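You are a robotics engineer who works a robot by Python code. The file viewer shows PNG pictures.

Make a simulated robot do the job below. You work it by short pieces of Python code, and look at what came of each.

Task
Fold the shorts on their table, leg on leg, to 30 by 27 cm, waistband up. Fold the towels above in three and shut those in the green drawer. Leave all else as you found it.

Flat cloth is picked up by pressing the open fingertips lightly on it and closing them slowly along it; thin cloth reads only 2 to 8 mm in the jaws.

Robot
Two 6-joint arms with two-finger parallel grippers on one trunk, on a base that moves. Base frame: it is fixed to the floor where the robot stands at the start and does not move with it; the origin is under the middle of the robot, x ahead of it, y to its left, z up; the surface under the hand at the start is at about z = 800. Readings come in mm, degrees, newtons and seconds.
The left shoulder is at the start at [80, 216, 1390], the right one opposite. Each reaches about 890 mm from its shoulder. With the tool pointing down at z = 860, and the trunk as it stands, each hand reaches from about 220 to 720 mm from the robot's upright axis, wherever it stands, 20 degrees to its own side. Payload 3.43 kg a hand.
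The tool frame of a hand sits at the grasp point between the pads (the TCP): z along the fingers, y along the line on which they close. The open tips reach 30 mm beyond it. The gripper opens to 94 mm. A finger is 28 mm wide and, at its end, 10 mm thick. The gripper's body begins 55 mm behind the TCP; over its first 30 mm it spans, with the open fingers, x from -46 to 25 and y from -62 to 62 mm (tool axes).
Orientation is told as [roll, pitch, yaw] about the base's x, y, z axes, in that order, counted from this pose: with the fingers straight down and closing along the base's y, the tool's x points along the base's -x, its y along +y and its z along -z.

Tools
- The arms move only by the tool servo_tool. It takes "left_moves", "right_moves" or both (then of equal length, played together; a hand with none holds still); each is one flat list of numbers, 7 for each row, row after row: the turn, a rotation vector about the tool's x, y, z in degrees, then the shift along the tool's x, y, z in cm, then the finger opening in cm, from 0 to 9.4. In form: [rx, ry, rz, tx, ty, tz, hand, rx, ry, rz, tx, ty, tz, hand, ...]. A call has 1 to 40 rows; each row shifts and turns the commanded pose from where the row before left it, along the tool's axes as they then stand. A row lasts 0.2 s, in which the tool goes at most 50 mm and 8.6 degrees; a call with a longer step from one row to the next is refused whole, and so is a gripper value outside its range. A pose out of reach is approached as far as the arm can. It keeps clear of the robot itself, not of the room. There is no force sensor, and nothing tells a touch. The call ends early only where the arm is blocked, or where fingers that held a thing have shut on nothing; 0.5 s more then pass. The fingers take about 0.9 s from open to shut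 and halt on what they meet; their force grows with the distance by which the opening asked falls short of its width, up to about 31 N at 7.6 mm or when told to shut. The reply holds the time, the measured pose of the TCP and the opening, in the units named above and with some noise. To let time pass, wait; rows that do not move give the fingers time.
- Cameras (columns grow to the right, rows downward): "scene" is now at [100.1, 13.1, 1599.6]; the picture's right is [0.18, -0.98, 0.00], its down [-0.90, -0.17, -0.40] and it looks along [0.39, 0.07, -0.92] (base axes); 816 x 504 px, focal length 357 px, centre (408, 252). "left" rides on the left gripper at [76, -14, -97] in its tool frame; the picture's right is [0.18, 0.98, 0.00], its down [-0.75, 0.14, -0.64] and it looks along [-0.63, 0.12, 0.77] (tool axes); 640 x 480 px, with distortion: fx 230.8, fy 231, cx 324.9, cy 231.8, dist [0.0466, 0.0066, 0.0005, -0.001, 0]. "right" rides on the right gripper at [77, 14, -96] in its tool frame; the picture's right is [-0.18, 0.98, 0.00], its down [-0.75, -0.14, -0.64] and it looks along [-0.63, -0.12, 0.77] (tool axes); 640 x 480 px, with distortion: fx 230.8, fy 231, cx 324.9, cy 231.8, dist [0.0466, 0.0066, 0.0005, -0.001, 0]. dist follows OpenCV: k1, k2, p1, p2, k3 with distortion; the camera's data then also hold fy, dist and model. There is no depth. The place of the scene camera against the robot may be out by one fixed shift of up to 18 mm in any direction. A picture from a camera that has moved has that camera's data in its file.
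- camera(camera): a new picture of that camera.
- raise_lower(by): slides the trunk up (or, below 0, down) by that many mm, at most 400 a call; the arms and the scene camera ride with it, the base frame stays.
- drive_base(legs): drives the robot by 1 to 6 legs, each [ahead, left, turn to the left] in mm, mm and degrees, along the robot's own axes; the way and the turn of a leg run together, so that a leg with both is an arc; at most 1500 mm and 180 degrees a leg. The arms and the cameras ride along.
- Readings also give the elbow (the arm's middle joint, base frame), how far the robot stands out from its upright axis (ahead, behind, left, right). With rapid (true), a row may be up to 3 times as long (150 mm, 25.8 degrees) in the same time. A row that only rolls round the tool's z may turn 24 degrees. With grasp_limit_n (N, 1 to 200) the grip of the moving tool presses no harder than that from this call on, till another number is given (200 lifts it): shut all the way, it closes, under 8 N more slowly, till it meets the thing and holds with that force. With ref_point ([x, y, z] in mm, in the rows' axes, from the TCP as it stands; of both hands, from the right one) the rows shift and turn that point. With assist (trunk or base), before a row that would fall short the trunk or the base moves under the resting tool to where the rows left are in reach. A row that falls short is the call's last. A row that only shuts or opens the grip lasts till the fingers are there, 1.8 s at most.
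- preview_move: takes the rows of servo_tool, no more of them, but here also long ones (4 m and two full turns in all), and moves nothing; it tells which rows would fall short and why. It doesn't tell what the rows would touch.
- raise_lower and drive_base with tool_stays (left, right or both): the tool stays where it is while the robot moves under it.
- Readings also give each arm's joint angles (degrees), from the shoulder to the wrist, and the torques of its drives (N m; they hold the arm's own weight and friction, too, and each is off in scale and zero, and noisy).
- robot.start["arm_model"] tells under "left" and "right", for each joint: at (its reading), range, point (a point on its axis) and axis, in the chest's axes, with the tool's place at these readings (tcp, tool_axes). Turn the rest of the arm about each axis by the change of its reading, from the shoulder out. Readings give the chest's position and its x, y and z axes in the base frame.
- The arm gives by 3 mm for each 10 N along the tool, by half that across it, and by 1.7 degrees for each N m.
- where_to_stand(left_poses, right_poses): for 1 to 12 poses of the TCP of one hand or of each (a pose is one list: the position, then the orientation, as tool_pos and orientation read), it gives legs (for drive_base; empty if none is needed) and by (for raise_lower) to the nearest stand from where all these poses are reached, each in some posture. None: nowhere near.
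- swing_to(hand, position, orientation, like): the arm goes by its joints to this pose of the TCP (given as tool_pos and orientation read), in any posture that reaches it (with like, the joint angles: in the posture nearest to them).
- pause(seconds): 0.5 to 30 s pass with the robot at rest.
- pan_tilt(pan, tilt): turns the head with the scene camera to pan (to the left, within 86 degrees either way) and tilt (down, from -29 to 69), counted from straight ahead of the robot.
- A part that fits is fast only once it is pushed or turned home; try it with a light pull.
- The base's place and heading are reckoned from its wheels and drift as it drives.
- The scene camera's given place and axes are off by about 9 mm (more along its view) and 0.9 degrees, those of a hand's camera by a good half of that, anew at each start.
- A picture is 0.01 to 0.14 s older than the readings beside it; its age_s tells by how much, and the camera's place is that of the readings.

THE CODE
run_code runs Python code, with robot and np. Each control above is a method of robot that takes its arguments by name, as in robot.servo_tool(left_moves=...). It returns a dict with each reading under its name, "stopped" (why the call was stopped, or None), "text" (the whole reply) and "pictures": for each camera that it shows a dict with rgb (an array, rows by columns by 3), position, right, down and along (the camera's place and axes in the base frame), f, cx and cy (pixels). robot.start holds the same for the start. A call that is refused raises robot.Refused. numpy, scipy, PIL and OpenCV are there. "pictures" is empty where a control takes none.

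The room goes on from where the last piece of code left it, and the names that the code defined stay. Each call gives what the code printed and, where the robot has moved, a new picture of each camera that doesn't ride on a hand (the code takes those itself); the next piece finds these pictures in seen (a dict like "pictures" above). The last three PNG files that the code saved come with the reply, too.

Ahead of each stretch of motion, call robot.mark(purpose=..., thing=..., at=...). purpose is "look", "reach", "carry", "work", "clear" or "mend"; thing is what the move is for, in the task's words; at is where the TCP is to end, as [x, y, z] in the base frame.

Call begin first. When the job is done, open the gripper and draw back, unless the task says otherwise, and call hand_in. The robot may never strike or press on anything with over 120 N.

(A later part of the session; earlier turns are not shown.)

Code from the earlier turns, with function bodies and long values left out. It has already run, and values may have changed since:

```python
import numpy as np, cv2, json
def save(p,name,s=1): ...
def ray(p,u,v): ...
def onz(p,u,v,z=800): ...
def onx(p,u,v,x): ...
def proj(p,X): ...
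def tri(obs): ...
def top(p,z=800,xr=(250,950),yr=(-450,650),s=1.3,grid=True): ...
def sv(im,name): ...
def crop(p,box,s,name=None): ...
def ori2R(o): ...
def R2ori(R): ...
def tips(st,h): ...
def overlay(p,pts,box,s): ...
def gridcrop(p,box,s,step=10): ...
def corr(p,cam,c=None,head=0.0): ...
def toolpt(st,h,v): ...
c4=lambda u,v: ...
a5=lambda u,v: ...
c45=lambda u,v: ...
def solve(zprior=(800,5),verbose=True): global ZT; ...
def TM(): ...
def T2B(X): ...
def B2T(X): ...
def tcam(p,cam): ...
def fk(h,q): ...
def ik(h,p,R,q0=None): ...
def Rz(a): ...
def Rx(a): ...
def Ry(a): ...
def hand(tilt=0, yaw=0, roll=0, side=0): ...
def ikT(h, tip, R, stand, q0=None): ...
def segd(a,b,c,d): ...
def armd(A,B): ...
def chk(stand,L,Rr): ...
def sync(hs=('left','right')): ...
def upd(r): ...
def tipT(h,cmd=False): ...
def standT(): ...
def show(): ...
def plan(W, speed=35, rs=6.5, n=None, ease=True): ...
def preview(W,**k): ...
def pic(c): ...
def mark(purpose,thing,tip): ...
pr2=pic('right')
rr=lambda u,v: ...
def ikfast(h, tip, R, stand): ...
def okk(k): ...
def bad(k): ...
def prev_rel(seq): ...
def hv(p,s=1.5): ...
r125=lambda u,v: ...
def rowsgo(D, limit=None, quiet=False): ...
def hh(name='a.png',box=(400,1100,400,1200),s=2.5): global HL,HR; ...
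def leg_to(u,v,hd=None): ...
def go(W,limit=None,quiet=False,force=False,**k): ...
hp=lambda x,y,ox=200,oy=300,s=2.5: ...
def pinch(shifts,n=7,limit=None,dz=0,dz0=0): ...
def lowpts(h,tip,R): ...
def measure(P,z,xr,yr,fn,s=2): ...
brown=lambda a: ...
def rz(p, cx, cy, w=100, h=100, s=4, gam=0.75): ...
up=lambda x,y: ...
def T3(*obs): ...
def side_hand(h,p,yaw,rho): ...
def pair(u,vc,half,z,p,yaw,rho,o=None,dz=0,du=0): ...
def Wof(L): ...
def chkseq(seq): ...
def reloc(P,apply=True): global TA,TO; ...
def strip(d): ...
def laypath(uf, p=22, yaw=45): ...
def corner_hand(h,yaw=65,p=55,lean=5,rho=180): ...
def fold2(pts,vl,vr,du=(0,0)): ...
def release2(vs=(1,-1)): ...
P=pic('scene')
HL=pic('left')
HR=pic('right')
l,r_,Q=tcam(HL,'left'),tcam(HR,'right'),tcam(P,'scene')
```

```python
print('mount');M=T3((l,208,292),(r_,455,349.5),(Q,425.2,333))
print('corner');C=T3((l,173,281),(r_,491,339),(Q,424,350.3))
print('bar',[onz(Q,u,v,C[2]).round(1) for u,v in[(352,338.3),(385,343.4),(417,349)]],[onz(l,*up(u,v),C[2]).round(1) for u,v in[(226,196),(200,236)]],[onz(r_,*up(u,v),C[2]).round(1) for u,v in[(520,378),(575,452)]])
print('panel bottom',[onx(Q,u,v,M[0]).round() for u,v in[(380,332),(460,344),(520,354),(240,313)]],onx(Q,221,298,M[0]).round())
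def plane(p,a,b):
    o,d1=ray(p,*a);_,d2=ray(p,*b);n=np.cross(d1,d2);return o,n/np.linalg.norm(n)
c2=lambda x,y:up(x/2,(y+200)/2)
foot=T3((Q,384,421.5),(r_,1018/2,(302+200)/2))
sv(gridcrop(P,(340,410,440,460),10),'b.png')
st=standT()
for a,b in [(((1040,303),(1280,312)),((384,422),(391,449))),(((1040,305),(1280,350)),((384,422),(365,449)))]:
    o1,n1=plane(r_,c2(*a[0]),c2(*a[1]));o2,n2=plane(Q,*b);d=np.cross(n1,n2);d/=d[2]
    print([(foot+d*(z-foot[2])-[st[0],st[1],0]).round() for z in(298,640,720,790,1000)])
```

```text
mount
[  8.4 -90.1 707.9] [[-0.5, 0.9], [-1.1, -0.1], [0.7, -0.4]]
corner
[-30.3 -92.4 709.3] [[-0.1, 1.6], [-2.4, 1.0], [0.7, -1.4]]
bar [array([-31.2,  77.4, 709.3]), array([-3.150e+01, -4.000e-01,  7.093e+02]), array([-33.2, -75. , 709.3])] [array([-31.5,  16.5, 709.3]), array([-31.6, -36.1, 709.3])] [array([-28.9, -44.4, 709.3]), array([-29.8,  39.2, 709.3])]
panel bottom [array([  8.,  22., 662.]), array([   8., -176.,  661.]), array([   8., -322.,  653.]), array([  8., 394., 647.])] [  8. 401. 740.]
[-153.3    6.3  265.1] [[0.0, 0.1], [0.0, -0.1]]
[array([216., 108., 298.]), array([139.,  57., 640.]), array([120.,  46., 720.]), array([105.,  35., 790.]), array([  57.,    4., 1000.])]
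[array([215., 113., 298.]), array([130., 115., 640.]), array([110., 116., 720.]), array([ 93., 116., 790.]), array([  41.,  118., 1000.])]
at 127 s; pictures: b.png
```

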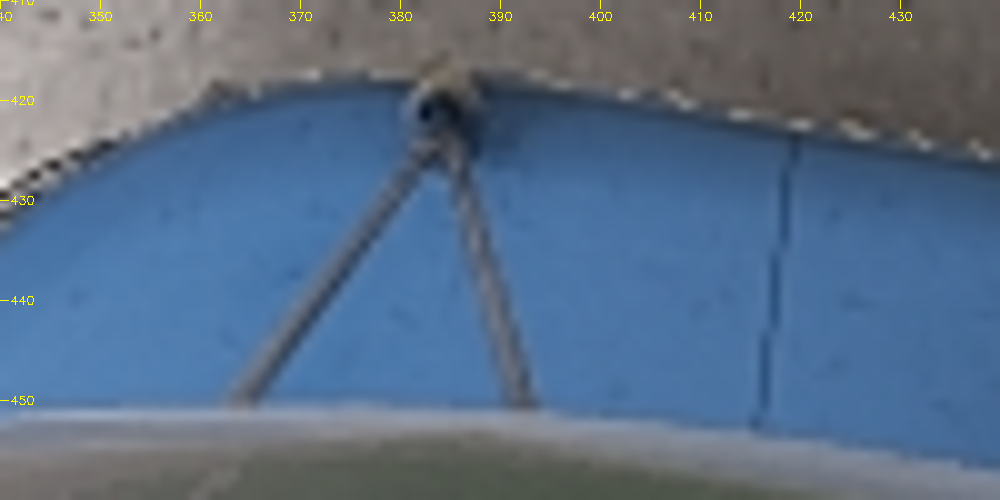

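```python
RH=side_hand('left',55,0,90);zh=RH[:,2];bar=np.array([-31,45,709.])
print(zh,RH[:,1],RH[:,0])
W={'left':[((-35,35,850),side_hand('left',48,18,105),2.6),(bar-50*zh,RH,3.0),(bar-18*zh,RH,3.0)],
   'right':[((20,-250,880),side_hand('right',60,62,170),4.0),((15,-245,890),side_hand('right',72,70,175),5.0),((15,-245,890),None,5.0)]}
chkseq([(standT(),{h:W[h][i] for h in W}) for i in range(3)])
mark('reach','green drawer handle',bar+20*zh)
go(W,speed=28,rs=7)
HL=pic('left');sv(hv(HL,2),'a.png')
```

```text
[ 0.57357644  0.         -0.81915204] [-8.19152044e-01  2.22044605e-16 -5.73576436e-01] [-1.81888292e-16 -1.00000000e+00 -1.27359553e-16]
l [-13, -40, 141, 4, -60, 99] e0 el[-495, 155, 998] wr[-185, 84, 1025] | r [7, -9, 133, 30, -110, 115] e0 el[-317, -319, 936] wr[-35, -354, 1084]
l [-32, -38, 126, -21, -59, 129] e0 el[-461, 214, 992] wr[-194, 45, 942] | r [-2, -7, 134, 19, -114, 117] e21 el[-302, -322, 936] wr[-28, -313, 1099]
Traceback (most recent call last):
  File "code69", line 6, in <module>
    chkseq([(standT(),{h:W[h][i] for h in W}) for i in range(3)])
    ~~~~~~^^^^^^^^^^^^^^^^^^^^^^^^^^^^^^^^^^^^^^^^^^^^^^^^^^^^^^^
  File "code53", line 13, in chkseq
    q[h],e,P=ikT(h,d[h][0],d[h][1],st,q[h]);Ps.append(P);out.append(f"{h[0]} {q[h].round().astype(int).tolist()} e{e:.0f} el{P[2].round().astype(int).tolist()} wr{P[4].round().astype(int).tolist()}")
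             ~~~^^^^^^^^^^^^^^^^^^^^^^^^^^^
  File "code9", line 27, in ikT
    p=np.array(tip,float)-30*R[:,2];M=Rz(stand[2]);o=np.array([stand[0],stand[1],stand[3]])
                             ~^^^^^
TypeError: 'NoneType' object is not subscriptable
at 127 s; pictures: none, as the robot has not moved
```

```python
RW=side_hand('right',52,55,165)
W={'left':[((-35,35,850),side_hand('left',48,18,105),2.6),(bar-50*zh,RH,3.0),(bar-18*zh,RH,3.0)],
   'right':[((35,-248,868),RW,4.0),((35,-248,868),RW,5.0),((35,-248,868),RW,5.0)]}
chkseq([(standT(),{h:W[h][i] for h in W}) for i in range(3)])
mark('reach','green drawer handle',bar+20*zh)
go(W,speed=28,rs=7)
HL=pic('left');im=HL['rgb'].copy()
q=tcam(HL,'left')
for u,v in proj(q,[[-31,y,709] for y in range(-90,91,20)]+[[8,y,709] for y in range(-90,91,20)]): cv2.circle(im,(int(u),int(v)),2,(255,0,0),-1)
sv(hv({'rgb':im},2),'a.png')
```

```text
l [-13, -40, 141, 4, -60, 99] e0 el[-495, 155, 998] wr[-185, 84, 1025] | r [10, -13, 131, 34, -98, 111] e0 el[-342, -314, 939] wr[-48, -366, 1053]
l [-32, -38, 126, -21, -59, 129] e0 el[-461, 214, 992] wr[-194, 45, 942] | r [10, -13, 131, 34, -98, 111] e0 el[-342, -314, 939] wr[-48, -366, 1053]
l [-28, -35, 120, -19, -55, 125] e0 el[-452, 193, 981] wr[-176, 45, 916] | r [10, -13, 131, 34, -98, 111] e0 el[-342, -314, 939] wr[-48, -366, 1053]
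left tip [-40.7  46.4 723.5] d [ 0.6  1.4 -0.3] dang 0.2 open 30.7 q [-27.9, -34.6, 0.0, 119.5, -19.2, -54.6, 124.5] tq [0.45, -4.56, 0.13, 7.29, -0.14, 0.48, -0.03]
right tip [  35.2 -247.3  868.1] d [0.2 0.7 0.1] dang 0.4 open 50.8 q [10.1, -13.0, 0.0, 130.9, 33.8, -97.8, 110.9] tq [0.94, 4.92, -1.41, 6.02, 0.68, 0.49, 0.13]
stand [-3.7620e+02 -1.0620e+02  1.0000e-01  1.2998e+03] out [450.0, 400.0, 370.0, 360.0] t 129.9
at 130 s; pictures: scene, a.png
```

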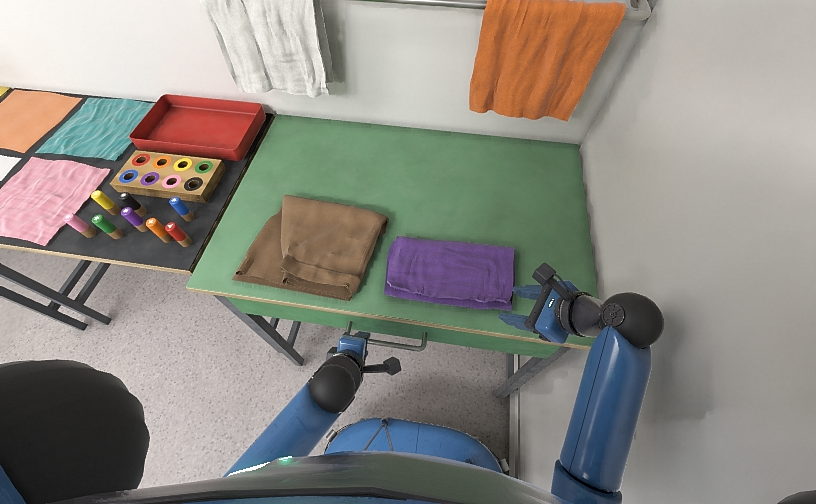

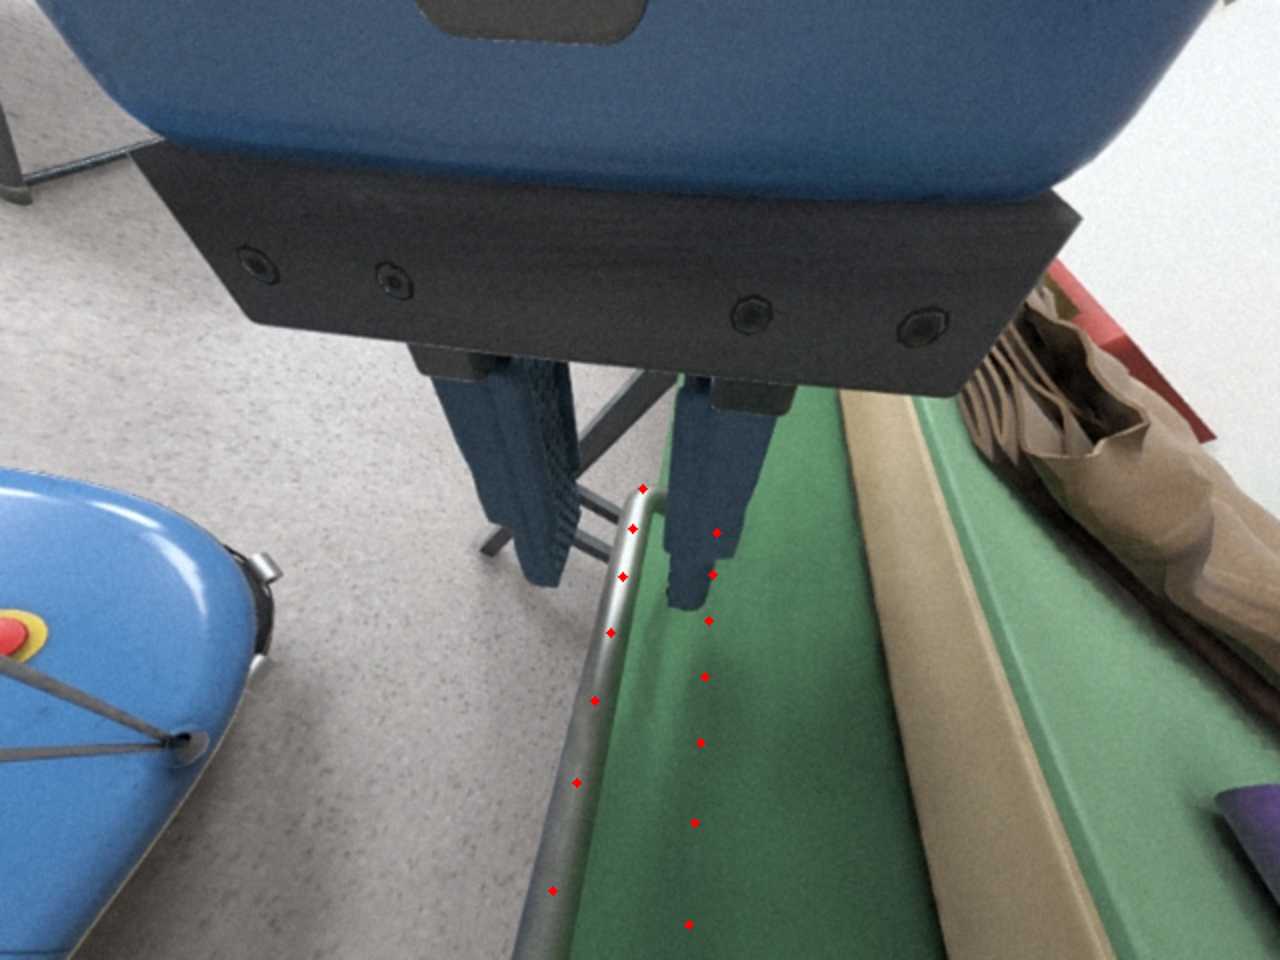

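```python
go({'left':[(bar+5*zh,RH,2.8),(bar+18*zh,RH,2.2)]},speed=14,quiet=True)
rowsgo({'left':[(bar+18*zh,None,1.3)]})
mark('work','pull the green drawer open',bar+18*zh-[260,0,0])
go({'left':[(bar+18*zh-[30,0,0],RH,1.3)]},speed=10)
HL=pic('left');sv(hv(HL,1.6),'a.png')
```

```text
left tip [-19.6  45.8 694. ] d [ 1.1  0.8 -0.3] dang 0.3 open 12.7 q [-24.5, -30.4, 0.0, 112.2, -17.9, -50.5, 121.7] tq [0.37, -2.87, -0.12, 6.86, -0.13, 0.49, 0.0]
right tip [  35.3 -247.5  868. ] d [ 0.3  0.5 -0. ] dang 0.4 open 50.8 q [10.1, -13.0, 0.0, 130.9, 33.8, -97.8, 110.9] tq [0.81, 4.74, -1.47, 6.18, 0.7, 0.5, 0.14]
stand [-3.7620e+02 -1.0620e+02  1.0000e-01  1.2998e+03] out [450.0, 400.0, 370.0, 360.0] t 132.0
left tip [-43.9  44.4 697.2] d [ 6.7 -0.6  2.9] dang 0.9 open 14.9 q [-29.7, -34.3, 0.0, 114.3, -22.1, -49.9, 129.5] tq [-0.35, -11.54, -0.05, 1.5, 1.25, -1.28, -0.27]
right tip [  36.2 -247.6  867.5] d [ 1.2  0.4 -0.5] dang 0.4 open 50.8 q [10.1, -13.1, 0.0, 130.9, 33.8, -97.8, 110.9] tq [0.79, 4.61, -1.35, 6.26, 0.66, 0.52, 0.14]
stand [-3.7620e+02 -1.0620e+02  1.0000e-01  1.2999e+03] out [450.0, 400.0, 370.0, 360.0] t 133.3
at 133 s; pictures: scene, a.png
```

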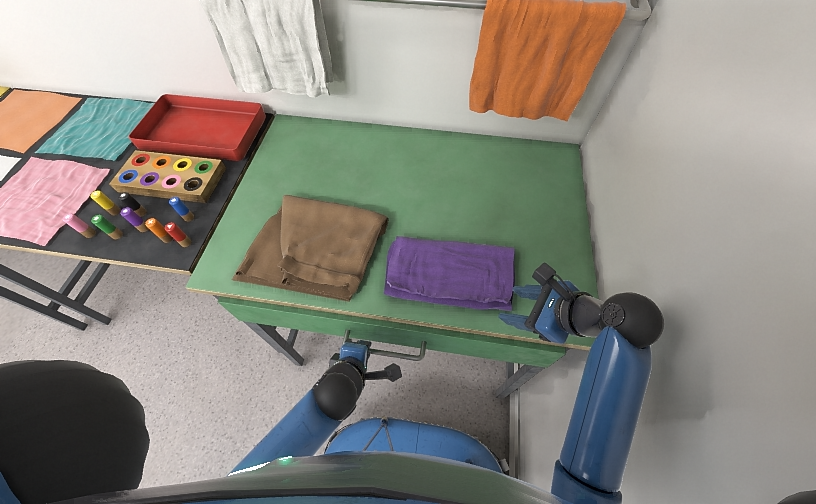

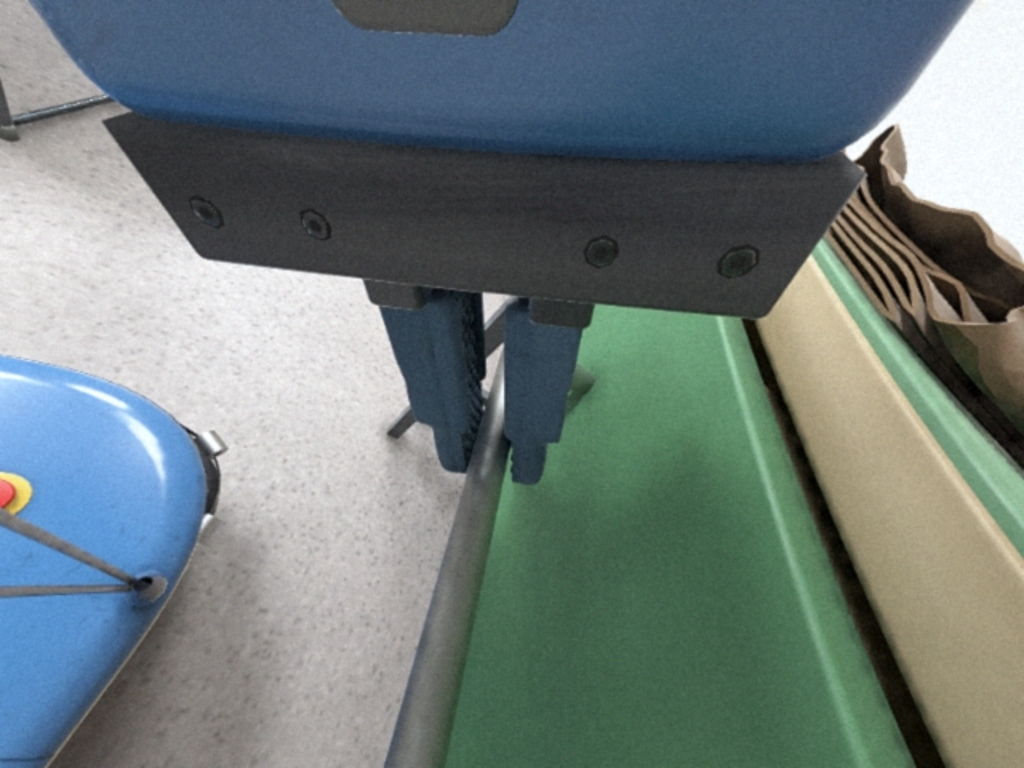

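```python
HR=pic('right')
ims=[top(tcam(p,h),z=0,xr=(-1600,200),yr=(-600,1000),s=0.33,grid=False) for p,h in((pr2,'right'),(HL,'left'),(HR,'right'))]
for im in ims:
    cv2.rectangle(im,(int((1000-200)*.33),int((200+380)*.33)),(int((1000+410)*.33),int((200+1020)*.33)),(255,0,0),1)
sv(np.hstack(ims),'a.png');sv(hv(HR,1.5),'b.png')
```

```text
at 133 s; pictures: a.png, b.png
```

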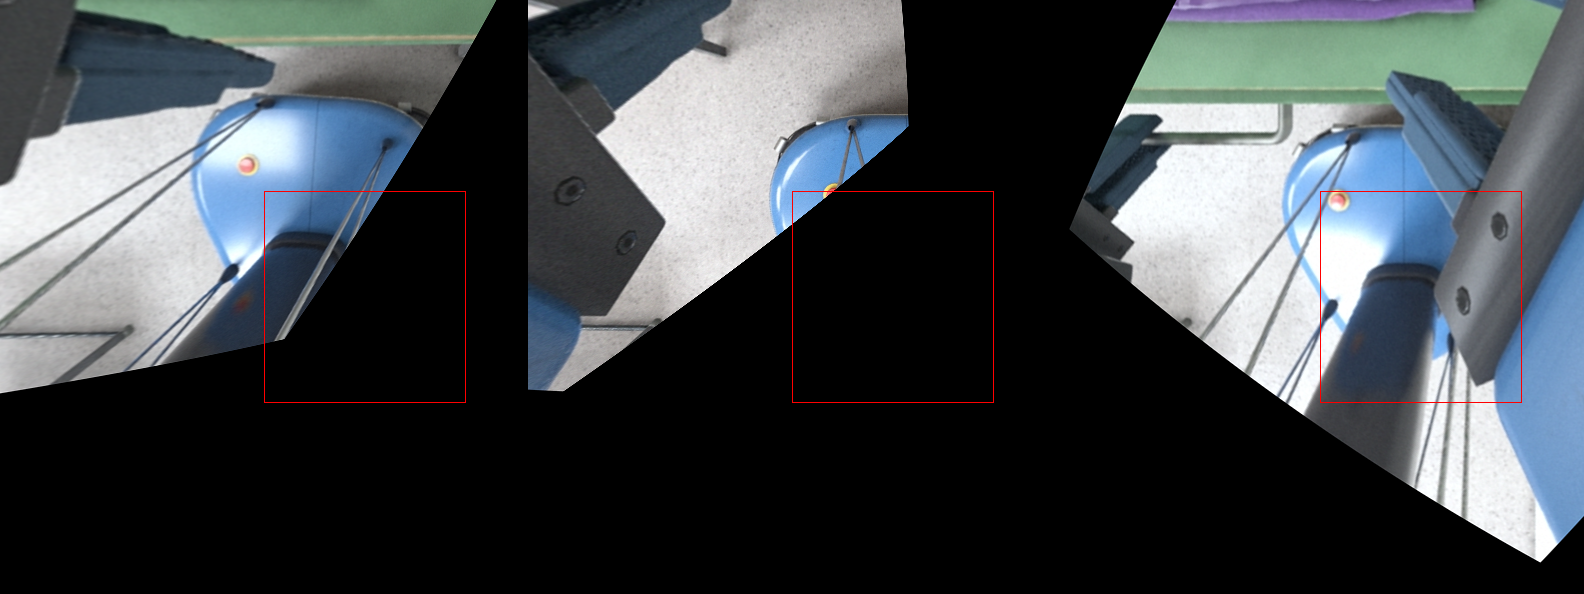

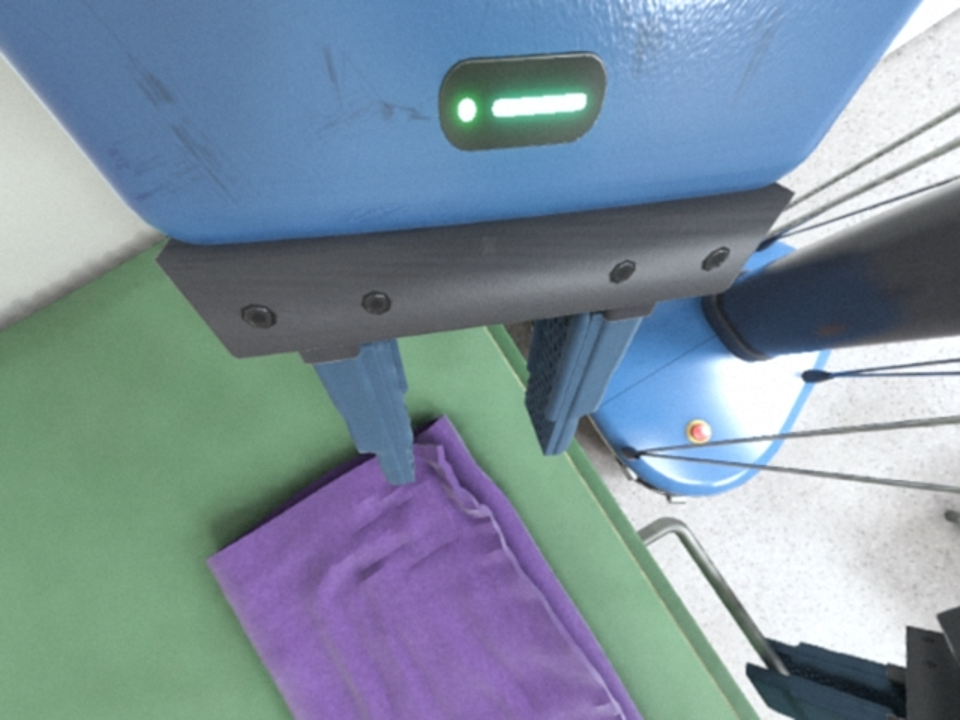

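```python
rowsgo({'left':[(tipT('left',True)[0],None,0)]},quiet=True)
r=upd(robot.drive_base(legs=[leg_to(-618,-106)]));print(r['stopped']);sync();show()
HL=pic('left');P=pic('scene');reloc(P,False);save(P,'b.png',1.8)
```

```text
None
left tip [-295.    43.6  697.9] d [0. 0. 0.] dang 0.0 open 11.8 q [-30.1, -34.6, 0.0, 114.8, -21.9, -51.0, 129.7] tq [-0.66, -6.6, -0.03, 3.41, 0.44, -0.02, -0.15]
right tip [-211.5 -249.4  868.5] d [0. 0. 0.] dang 0.0 open 50.8 q [10.1, -13.0, 0.0, 130.9, 33.8, -97.8, 110.9] tq [0.97, 4.66, -1.5, 6.33, 0.65, 0.5, 0.13]
stand [-6.1960e+02 -1.0470e+02  2.0000e-01  1.2998e+03] out [450.0, 370.0, 380.0, 360.0] t 136.3
front n 74 du -4.5 dang -0.2 side n 112 dv -1.8 [-4.1  2.1]
at 136 s; pictures: scene, b.png
```

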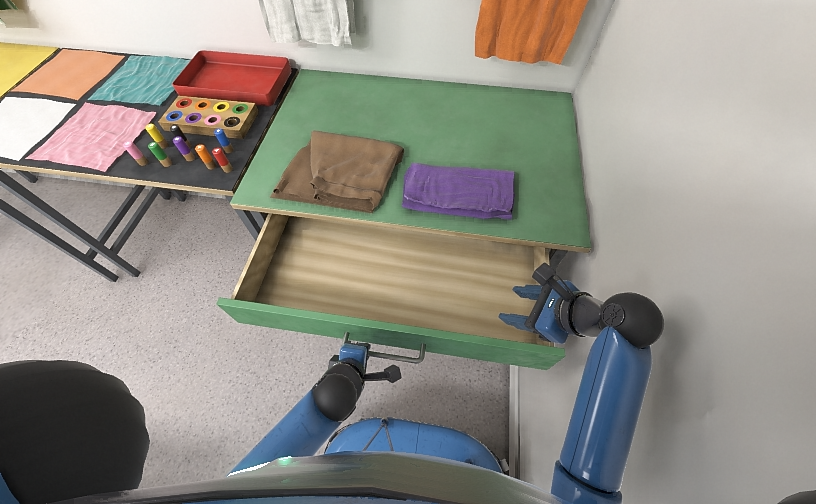

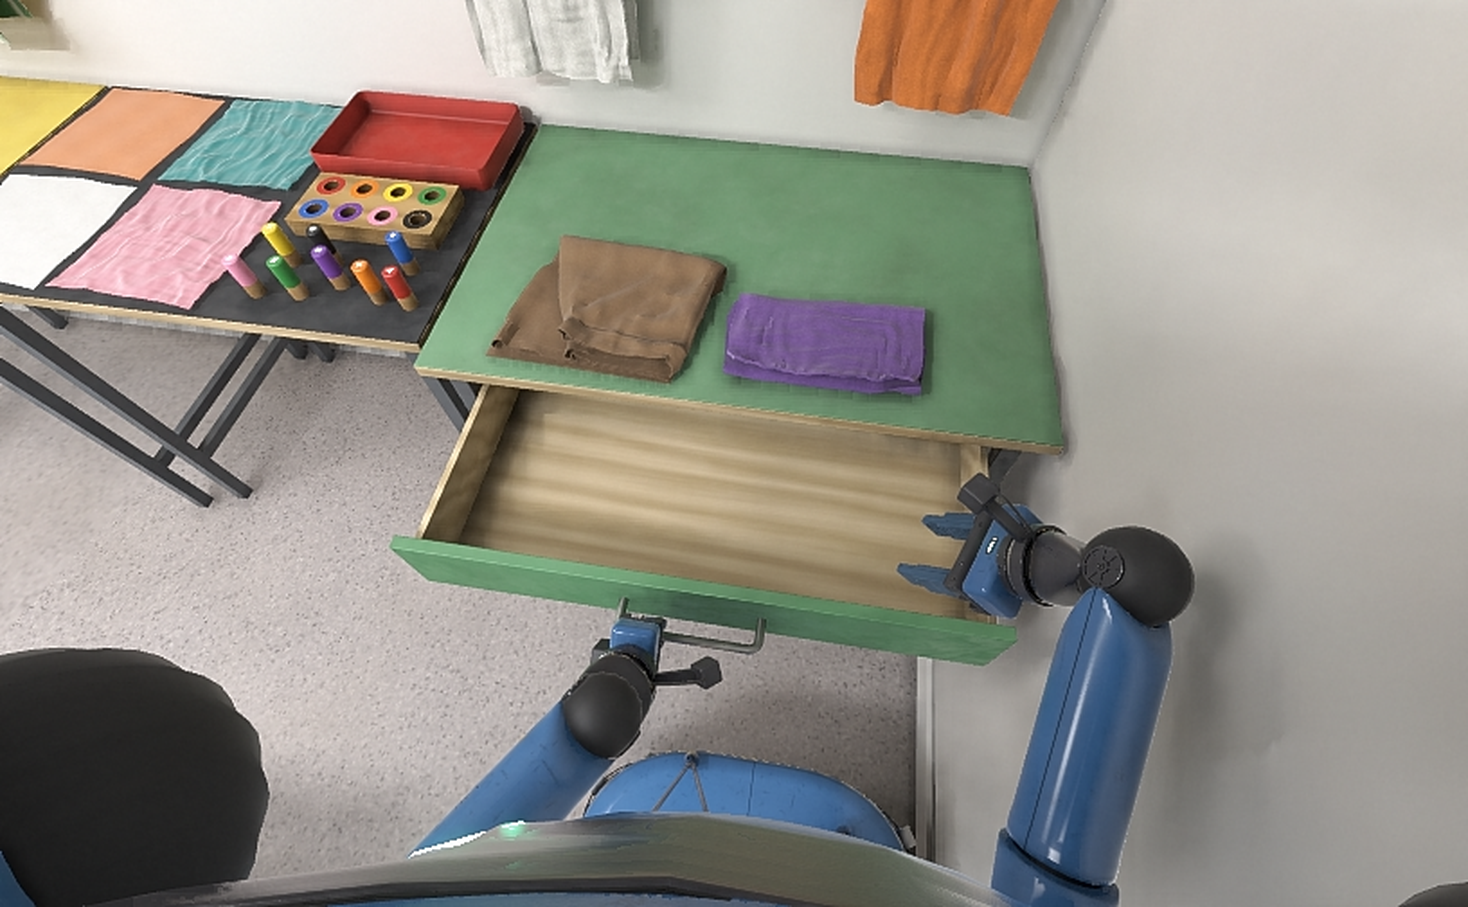

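```python
reloc(P);Q=tcam(P,'scene')
sv(gridcrop(P,(205,195,345,335),5.5),'a.png');sv(gridcrop(P,(470,230,610,385),5),'b.png')
def ony(p,u,v,y):
    o,d=ray(p,u,v); return o+d*(y-o[1])/d[1]
print(tipT('left')[0])
for z in(765,775): print('rim',z,[onz(Q,x/1.8,y/1.8,z).round() for x,y in[(394,536),(392,546),(1018,629),(1017,641),(484,388),(490,388),(424,538),(985,450)]])
for z in(650,660,670): print('floor',z,[onz(Q,x/1.8,y/1.8,z).round() for x,y in[(518,395),(462,541),(961,448)]])
```

```text
front n 74 du -4.5 dang -0.2 side n 112 dv -1.8 [-4.1  2.1]
[-290.61622053   44.44694552  697.88565305]
rim 765 [array([-242.,  390.,  765.]), array([-255.,  387.,  765.]), array([-243., -389.,  765.]), array([-258., -386.,  765.]), array([  1., 359., 765.]), array([  2., 350., 765.]), array([-239.,  351.,  765.]), array([   3., -362.,  765.])]
rim 775 [array([-246.,  384.,  775.]), array([-259.,  380.,  775.]), array([-247., -385.,  775.]), array([-261., -382.,  775.]), array([ -6., 353., 775.]), array([ -5., 344., 775.]), array([-242.,  345.,  775.]), array([  -4., -358.,  775.])]
floor 650 [array([ 73., 366., 650.]), array([-194.,  361.,  650.]), array([  78., -365.,  650.])]
floor 660 [array([ 66., 361., 660.]), array([-198.,  356.,  660.]), array([  71., -362.,  660.])]
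floor 670 [array([ 59., 356., 670.]), array([-201.,  351.,  670.]), array([  65., -359.,  670.])]
at 136 s; pictures: a.png, b.png
```

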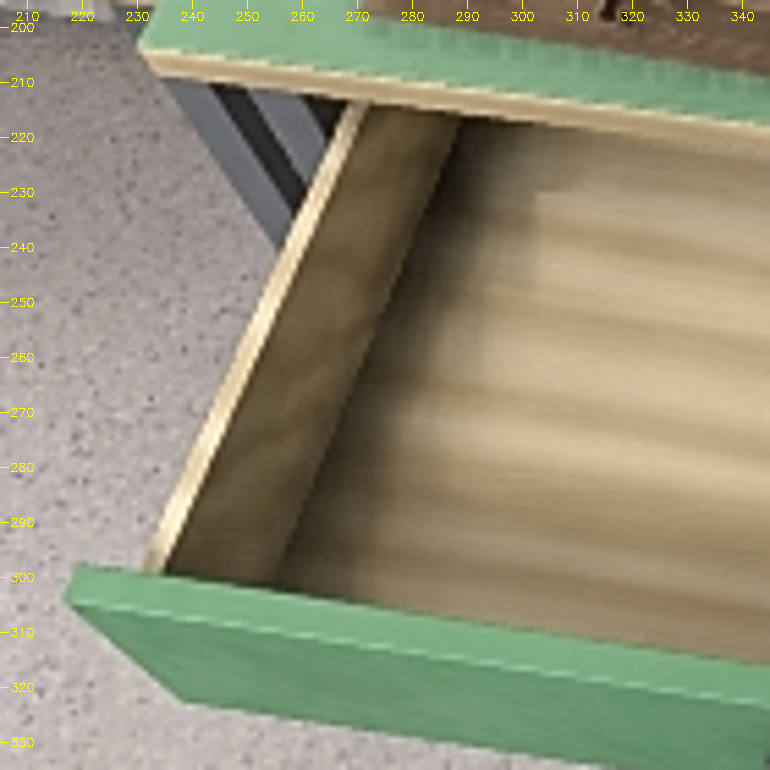

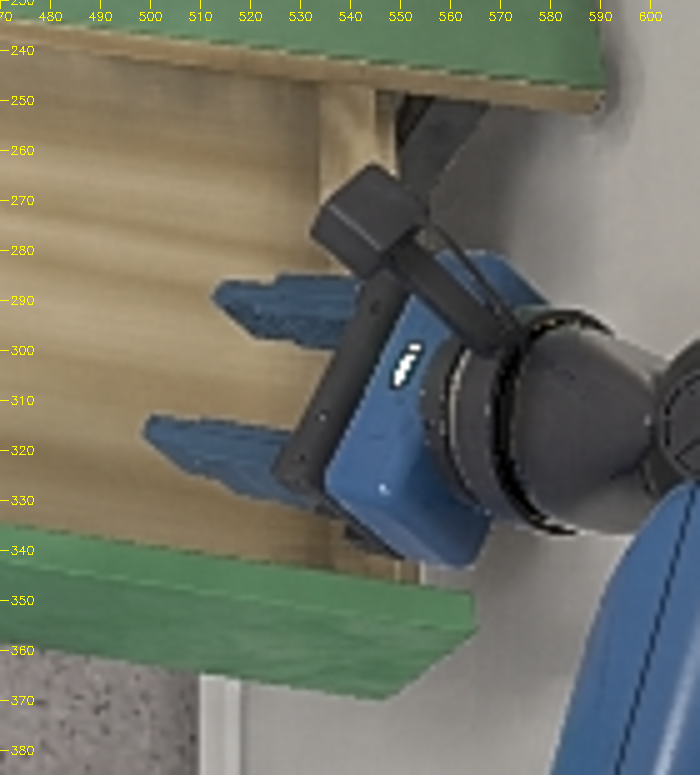

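```python
sv(top(Q,z=812,xr=(-60,300),yr=(-350,100),s=2.4),'t0.png')
def edge_hand(h,tilt=11,lean=15):
    return Ry(-tilt)@side_hand(h,90-lean,90,180)
t,R=tipT('left',True)
mark('clear','green drawer handle',t-55*R[:,2])
rowsgo({'left':[(t+[3,0,0],None,3.0)]},quiet=True)
mark('reach','folded purple towel, near corners',(68,-18,850))
W={'left':[(t-50*R[:,2]+[3,0,0],R,3.0),((-300,40,845),side_hand('left',50,20,105),4.0),((-110,10,880),side_hand('left',62,58,150),5.8),((62,-18,852),edge_hand('left'),5.8)],
   'right':[(None,None,5.0),((-185,-245,875),None,5.0),((-80,-240,880),side_hand('right',62,62,168),5.8),((64,-234,852),edge_hand('right'),5.8)]}
go(W,speed=34,rs=7.5)
hh('b.png',box=(300,1200,400,1200))
a=top(tcam(HL,'left'),z=812,xr=(-20,180),yr=(-120,80),s=3.8);b=top(tcam(HR,'right'),z=812,xr=(-20,180),yr=(-340,-140),s=3.8);sv(np.hstack([a,b]),'a.png')
```

```text
left tip [ 63.  -18.6 850.8] d [ 1.  -0.6 -1.2] dang 0.2 open 58.9 q [-7.0, 36.6, 0.0, 67.8, 13.7, -91.5, 97.2] tq [0.68, 16.53, -0.02, 6.78, 0.35, 0.3, -0.03]
right tip [  65.  -234.   851.8] d [ 1.   0.  -0.2] dang 0.2 open 56.7 q [-2.6, 36.1, 0.0, 68.8, 14.5, -93.1, 93.5] tq [0.92, 19.47, -1.42, 6.56, 0.42, 0.31, 0.17]
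stand [-6.1500e+02 -1.0490e+02  4.0000e-01  1.2998e+03] out [720.0, 370.0, 370.0, 360.0] t 141.3
at 141 s; pictures: scene, t0.png, b.png, a.png
```

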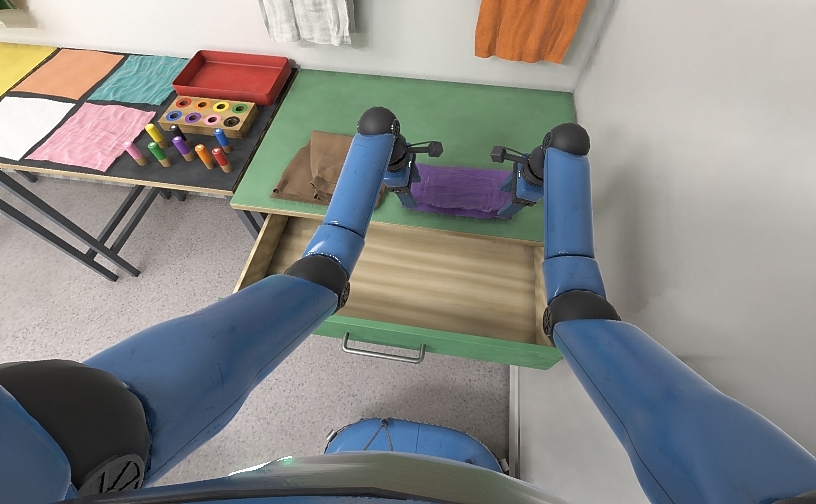

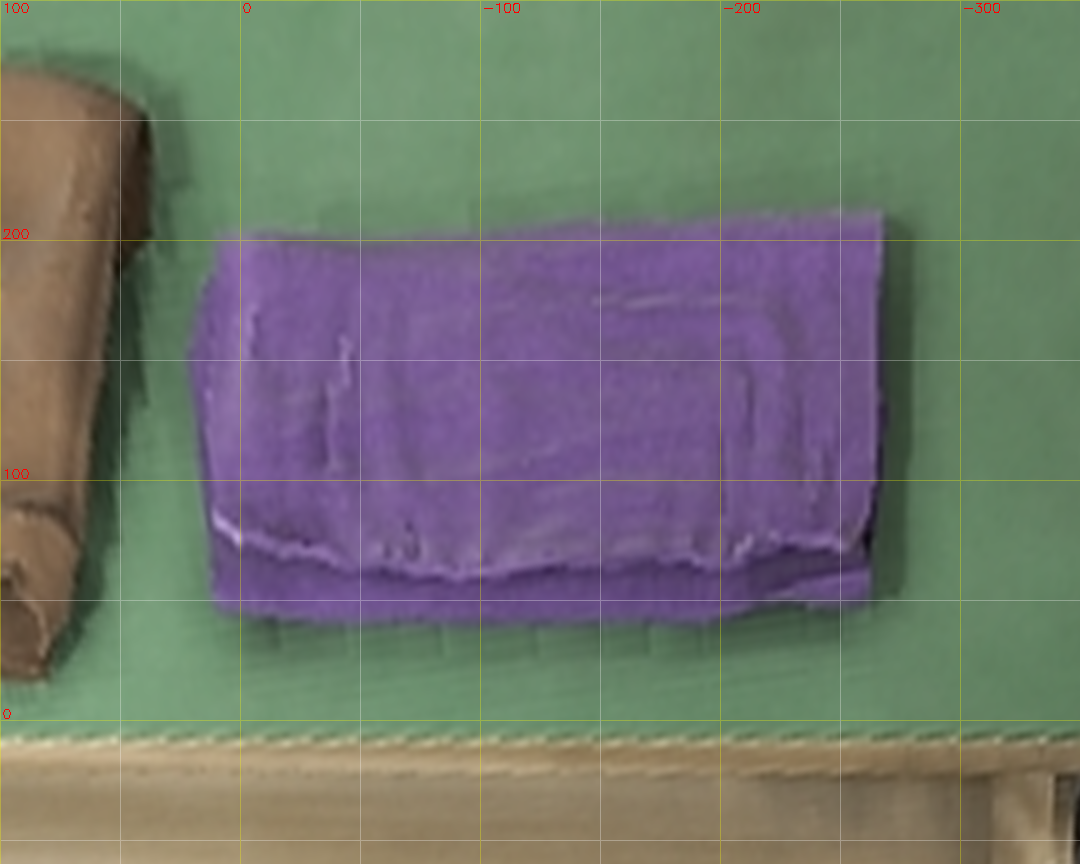

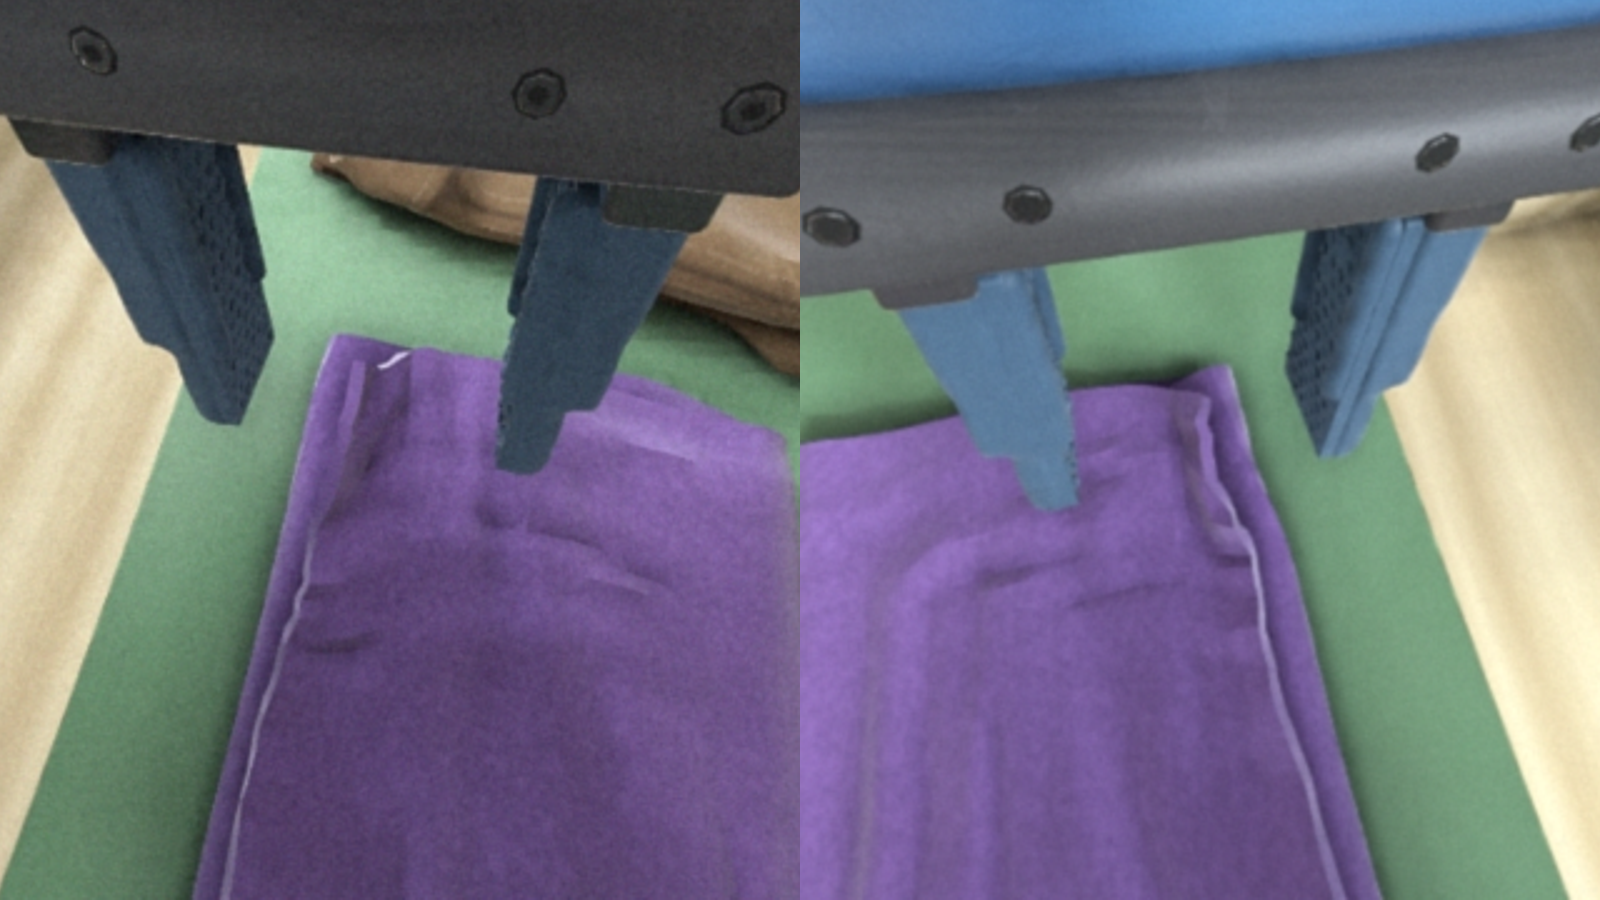

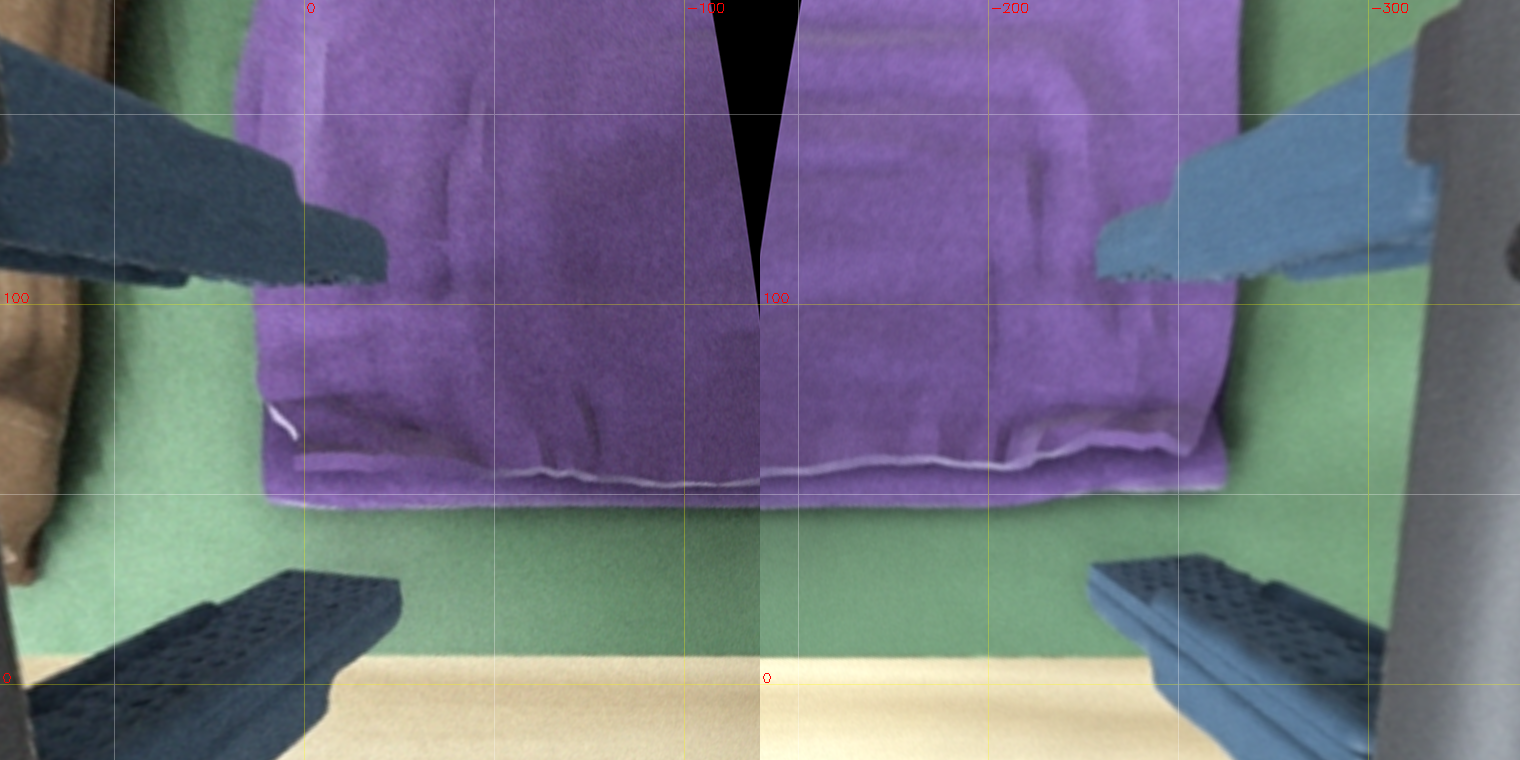

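```python
import inspect
print(standT(), tipT('left'), tipT('right'))
```

```text
(np.float64(-614.9629246609747), np.float64(-104.94825458562309), np.float64(0.3688647107188219), 1299.8) (array([ 62.95553032, -18.63797603, 850.78068157]), array([[-4.94162689e-02, -9.81587630e-01,  1.84509504e-01],
       [-9.65111786e-01, -6.30887931e-04, -2.61837436e-01],
       [ 2.57132793e-01, -1.91011326e-01, -9.47310614e-01]])) (array([  65.004257  , -233.98068857,  851.76752704]), array([[-0.05176004,  0.98156846,  0.18396809],
       [ 0.96543688,  0.00206166,  0.26062883],
       [ 0.25544576,  0.19109974, -0.9477491 ]]))
at 141 s; pictures: none, as the robot has not moved
```

```python
P=pic('scene');hh('a.png',box=(0,1600,0,1200),s=1.5)
sv(top(tcam(P,'scene'),z=812,xr=(-350,450),yr=(-460,460),s=1.2),'b.png')
sv(P['rgb'],'c.png')
```

```text
at 141 s; pictures: a.png, b.png, c.png
```

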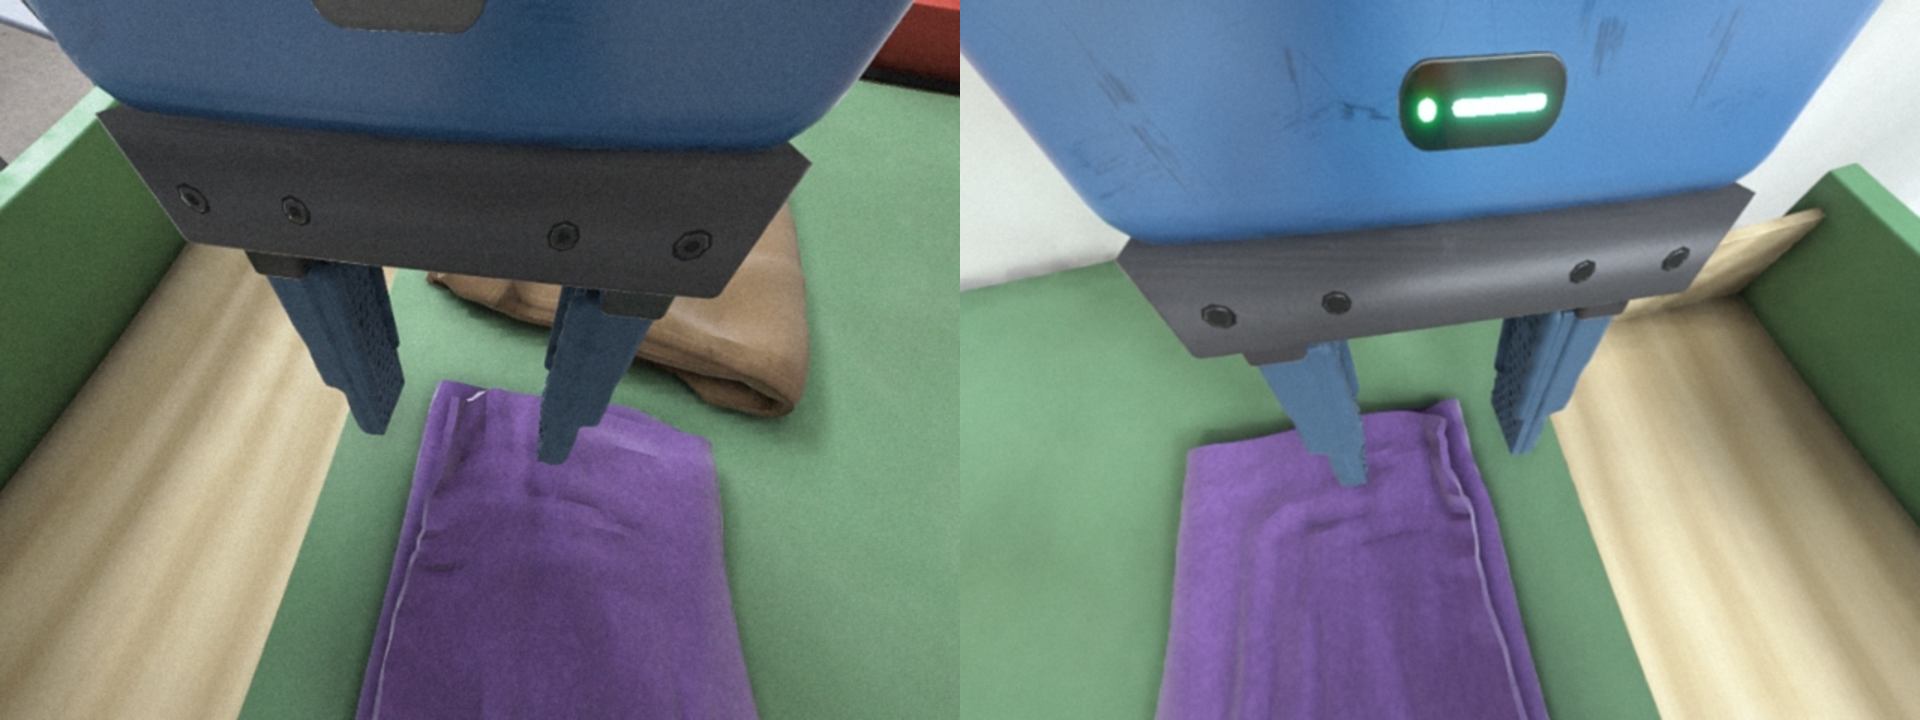

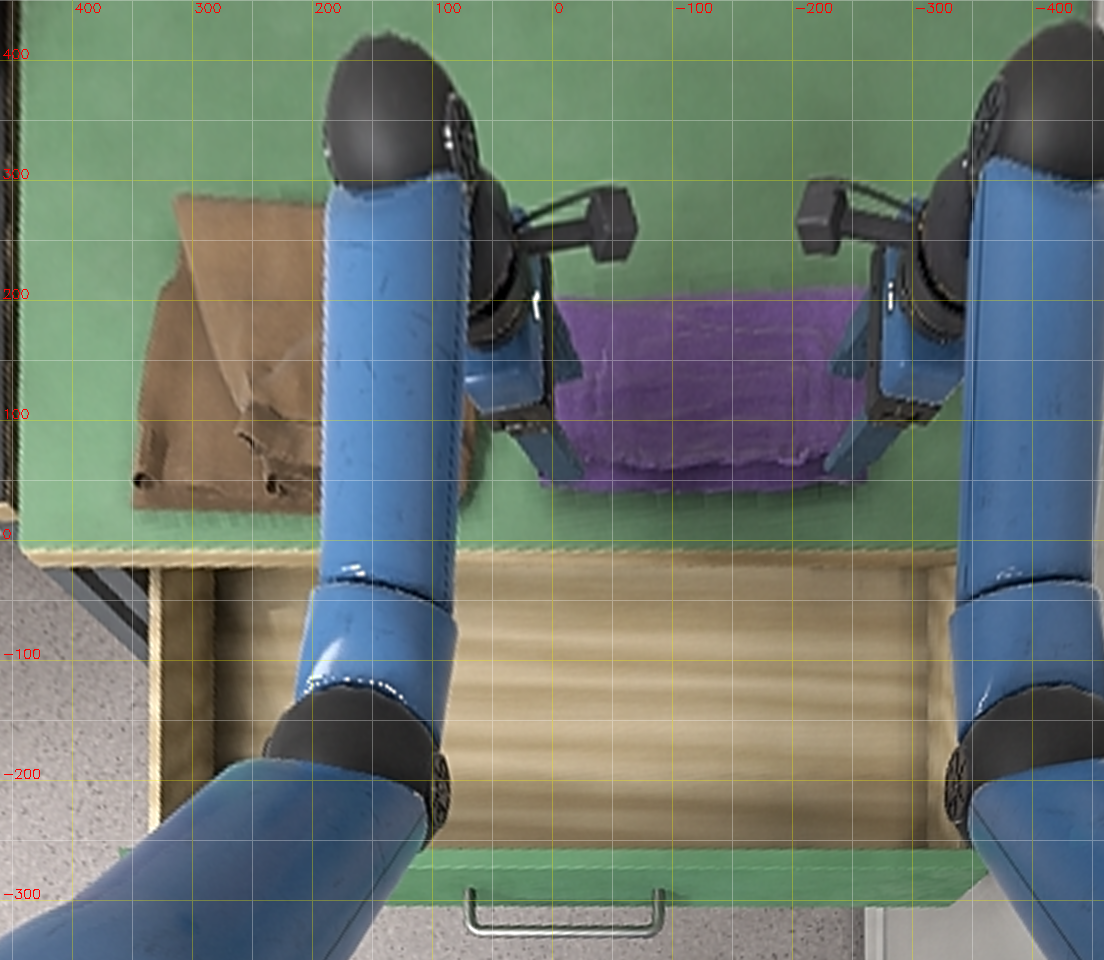

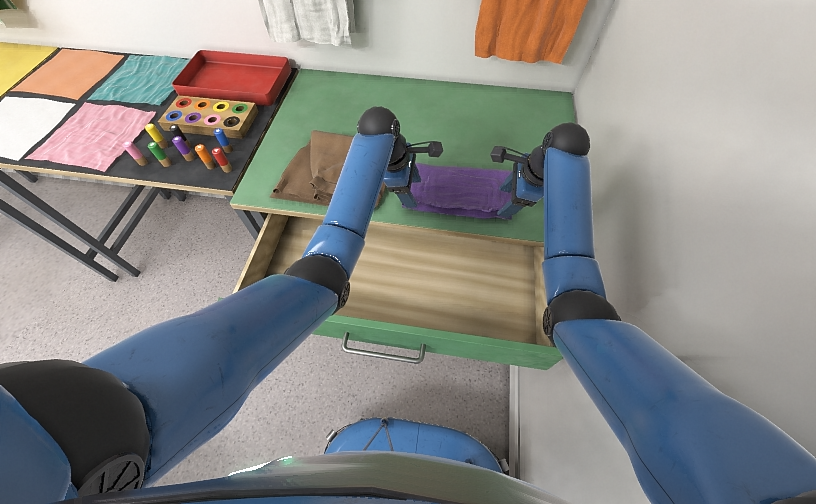

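```python
mark('reach','purple towel',(72,-15,811))
go({'left':[((72,-15,811),edge_hand('left'),5.8)],'right':[((74,-236,811),edge_hand('right'),5.8)]})
hh('a.png',box=(400,1000,400,1200),s=2.5)
```

```text
left tip [ 73.6 -15.2 811.1] d [ 1.6 -0.2  0.1] dang 0.2 open 57.4 q [-6.5, 38.1, 0.0, 57.8, 13.9, -83.5, 94.8] tq [0.17, 14.7, 0.08, 5.47, 0.27, 0.02, -0.04]
right tip [  75.2 -236.4  810.4] d [ 1.2 -0.4 -0.6] dang 0.2 open 56.7 q [-2.3, 37.5, 0.0, 58.9, 14.6, -84.9, 91.1] tq [0.87, 19.64, -1.45, 6.55, 0.39, 0.27, 0.15]
stand [-6.1490e+02 -1.0500e+02  4.0000e-01  1.2998e+03] out [730.0, 370.0, 370.0, 360.0] t 142.8
at 143 s; pictures: scene, a.png
```

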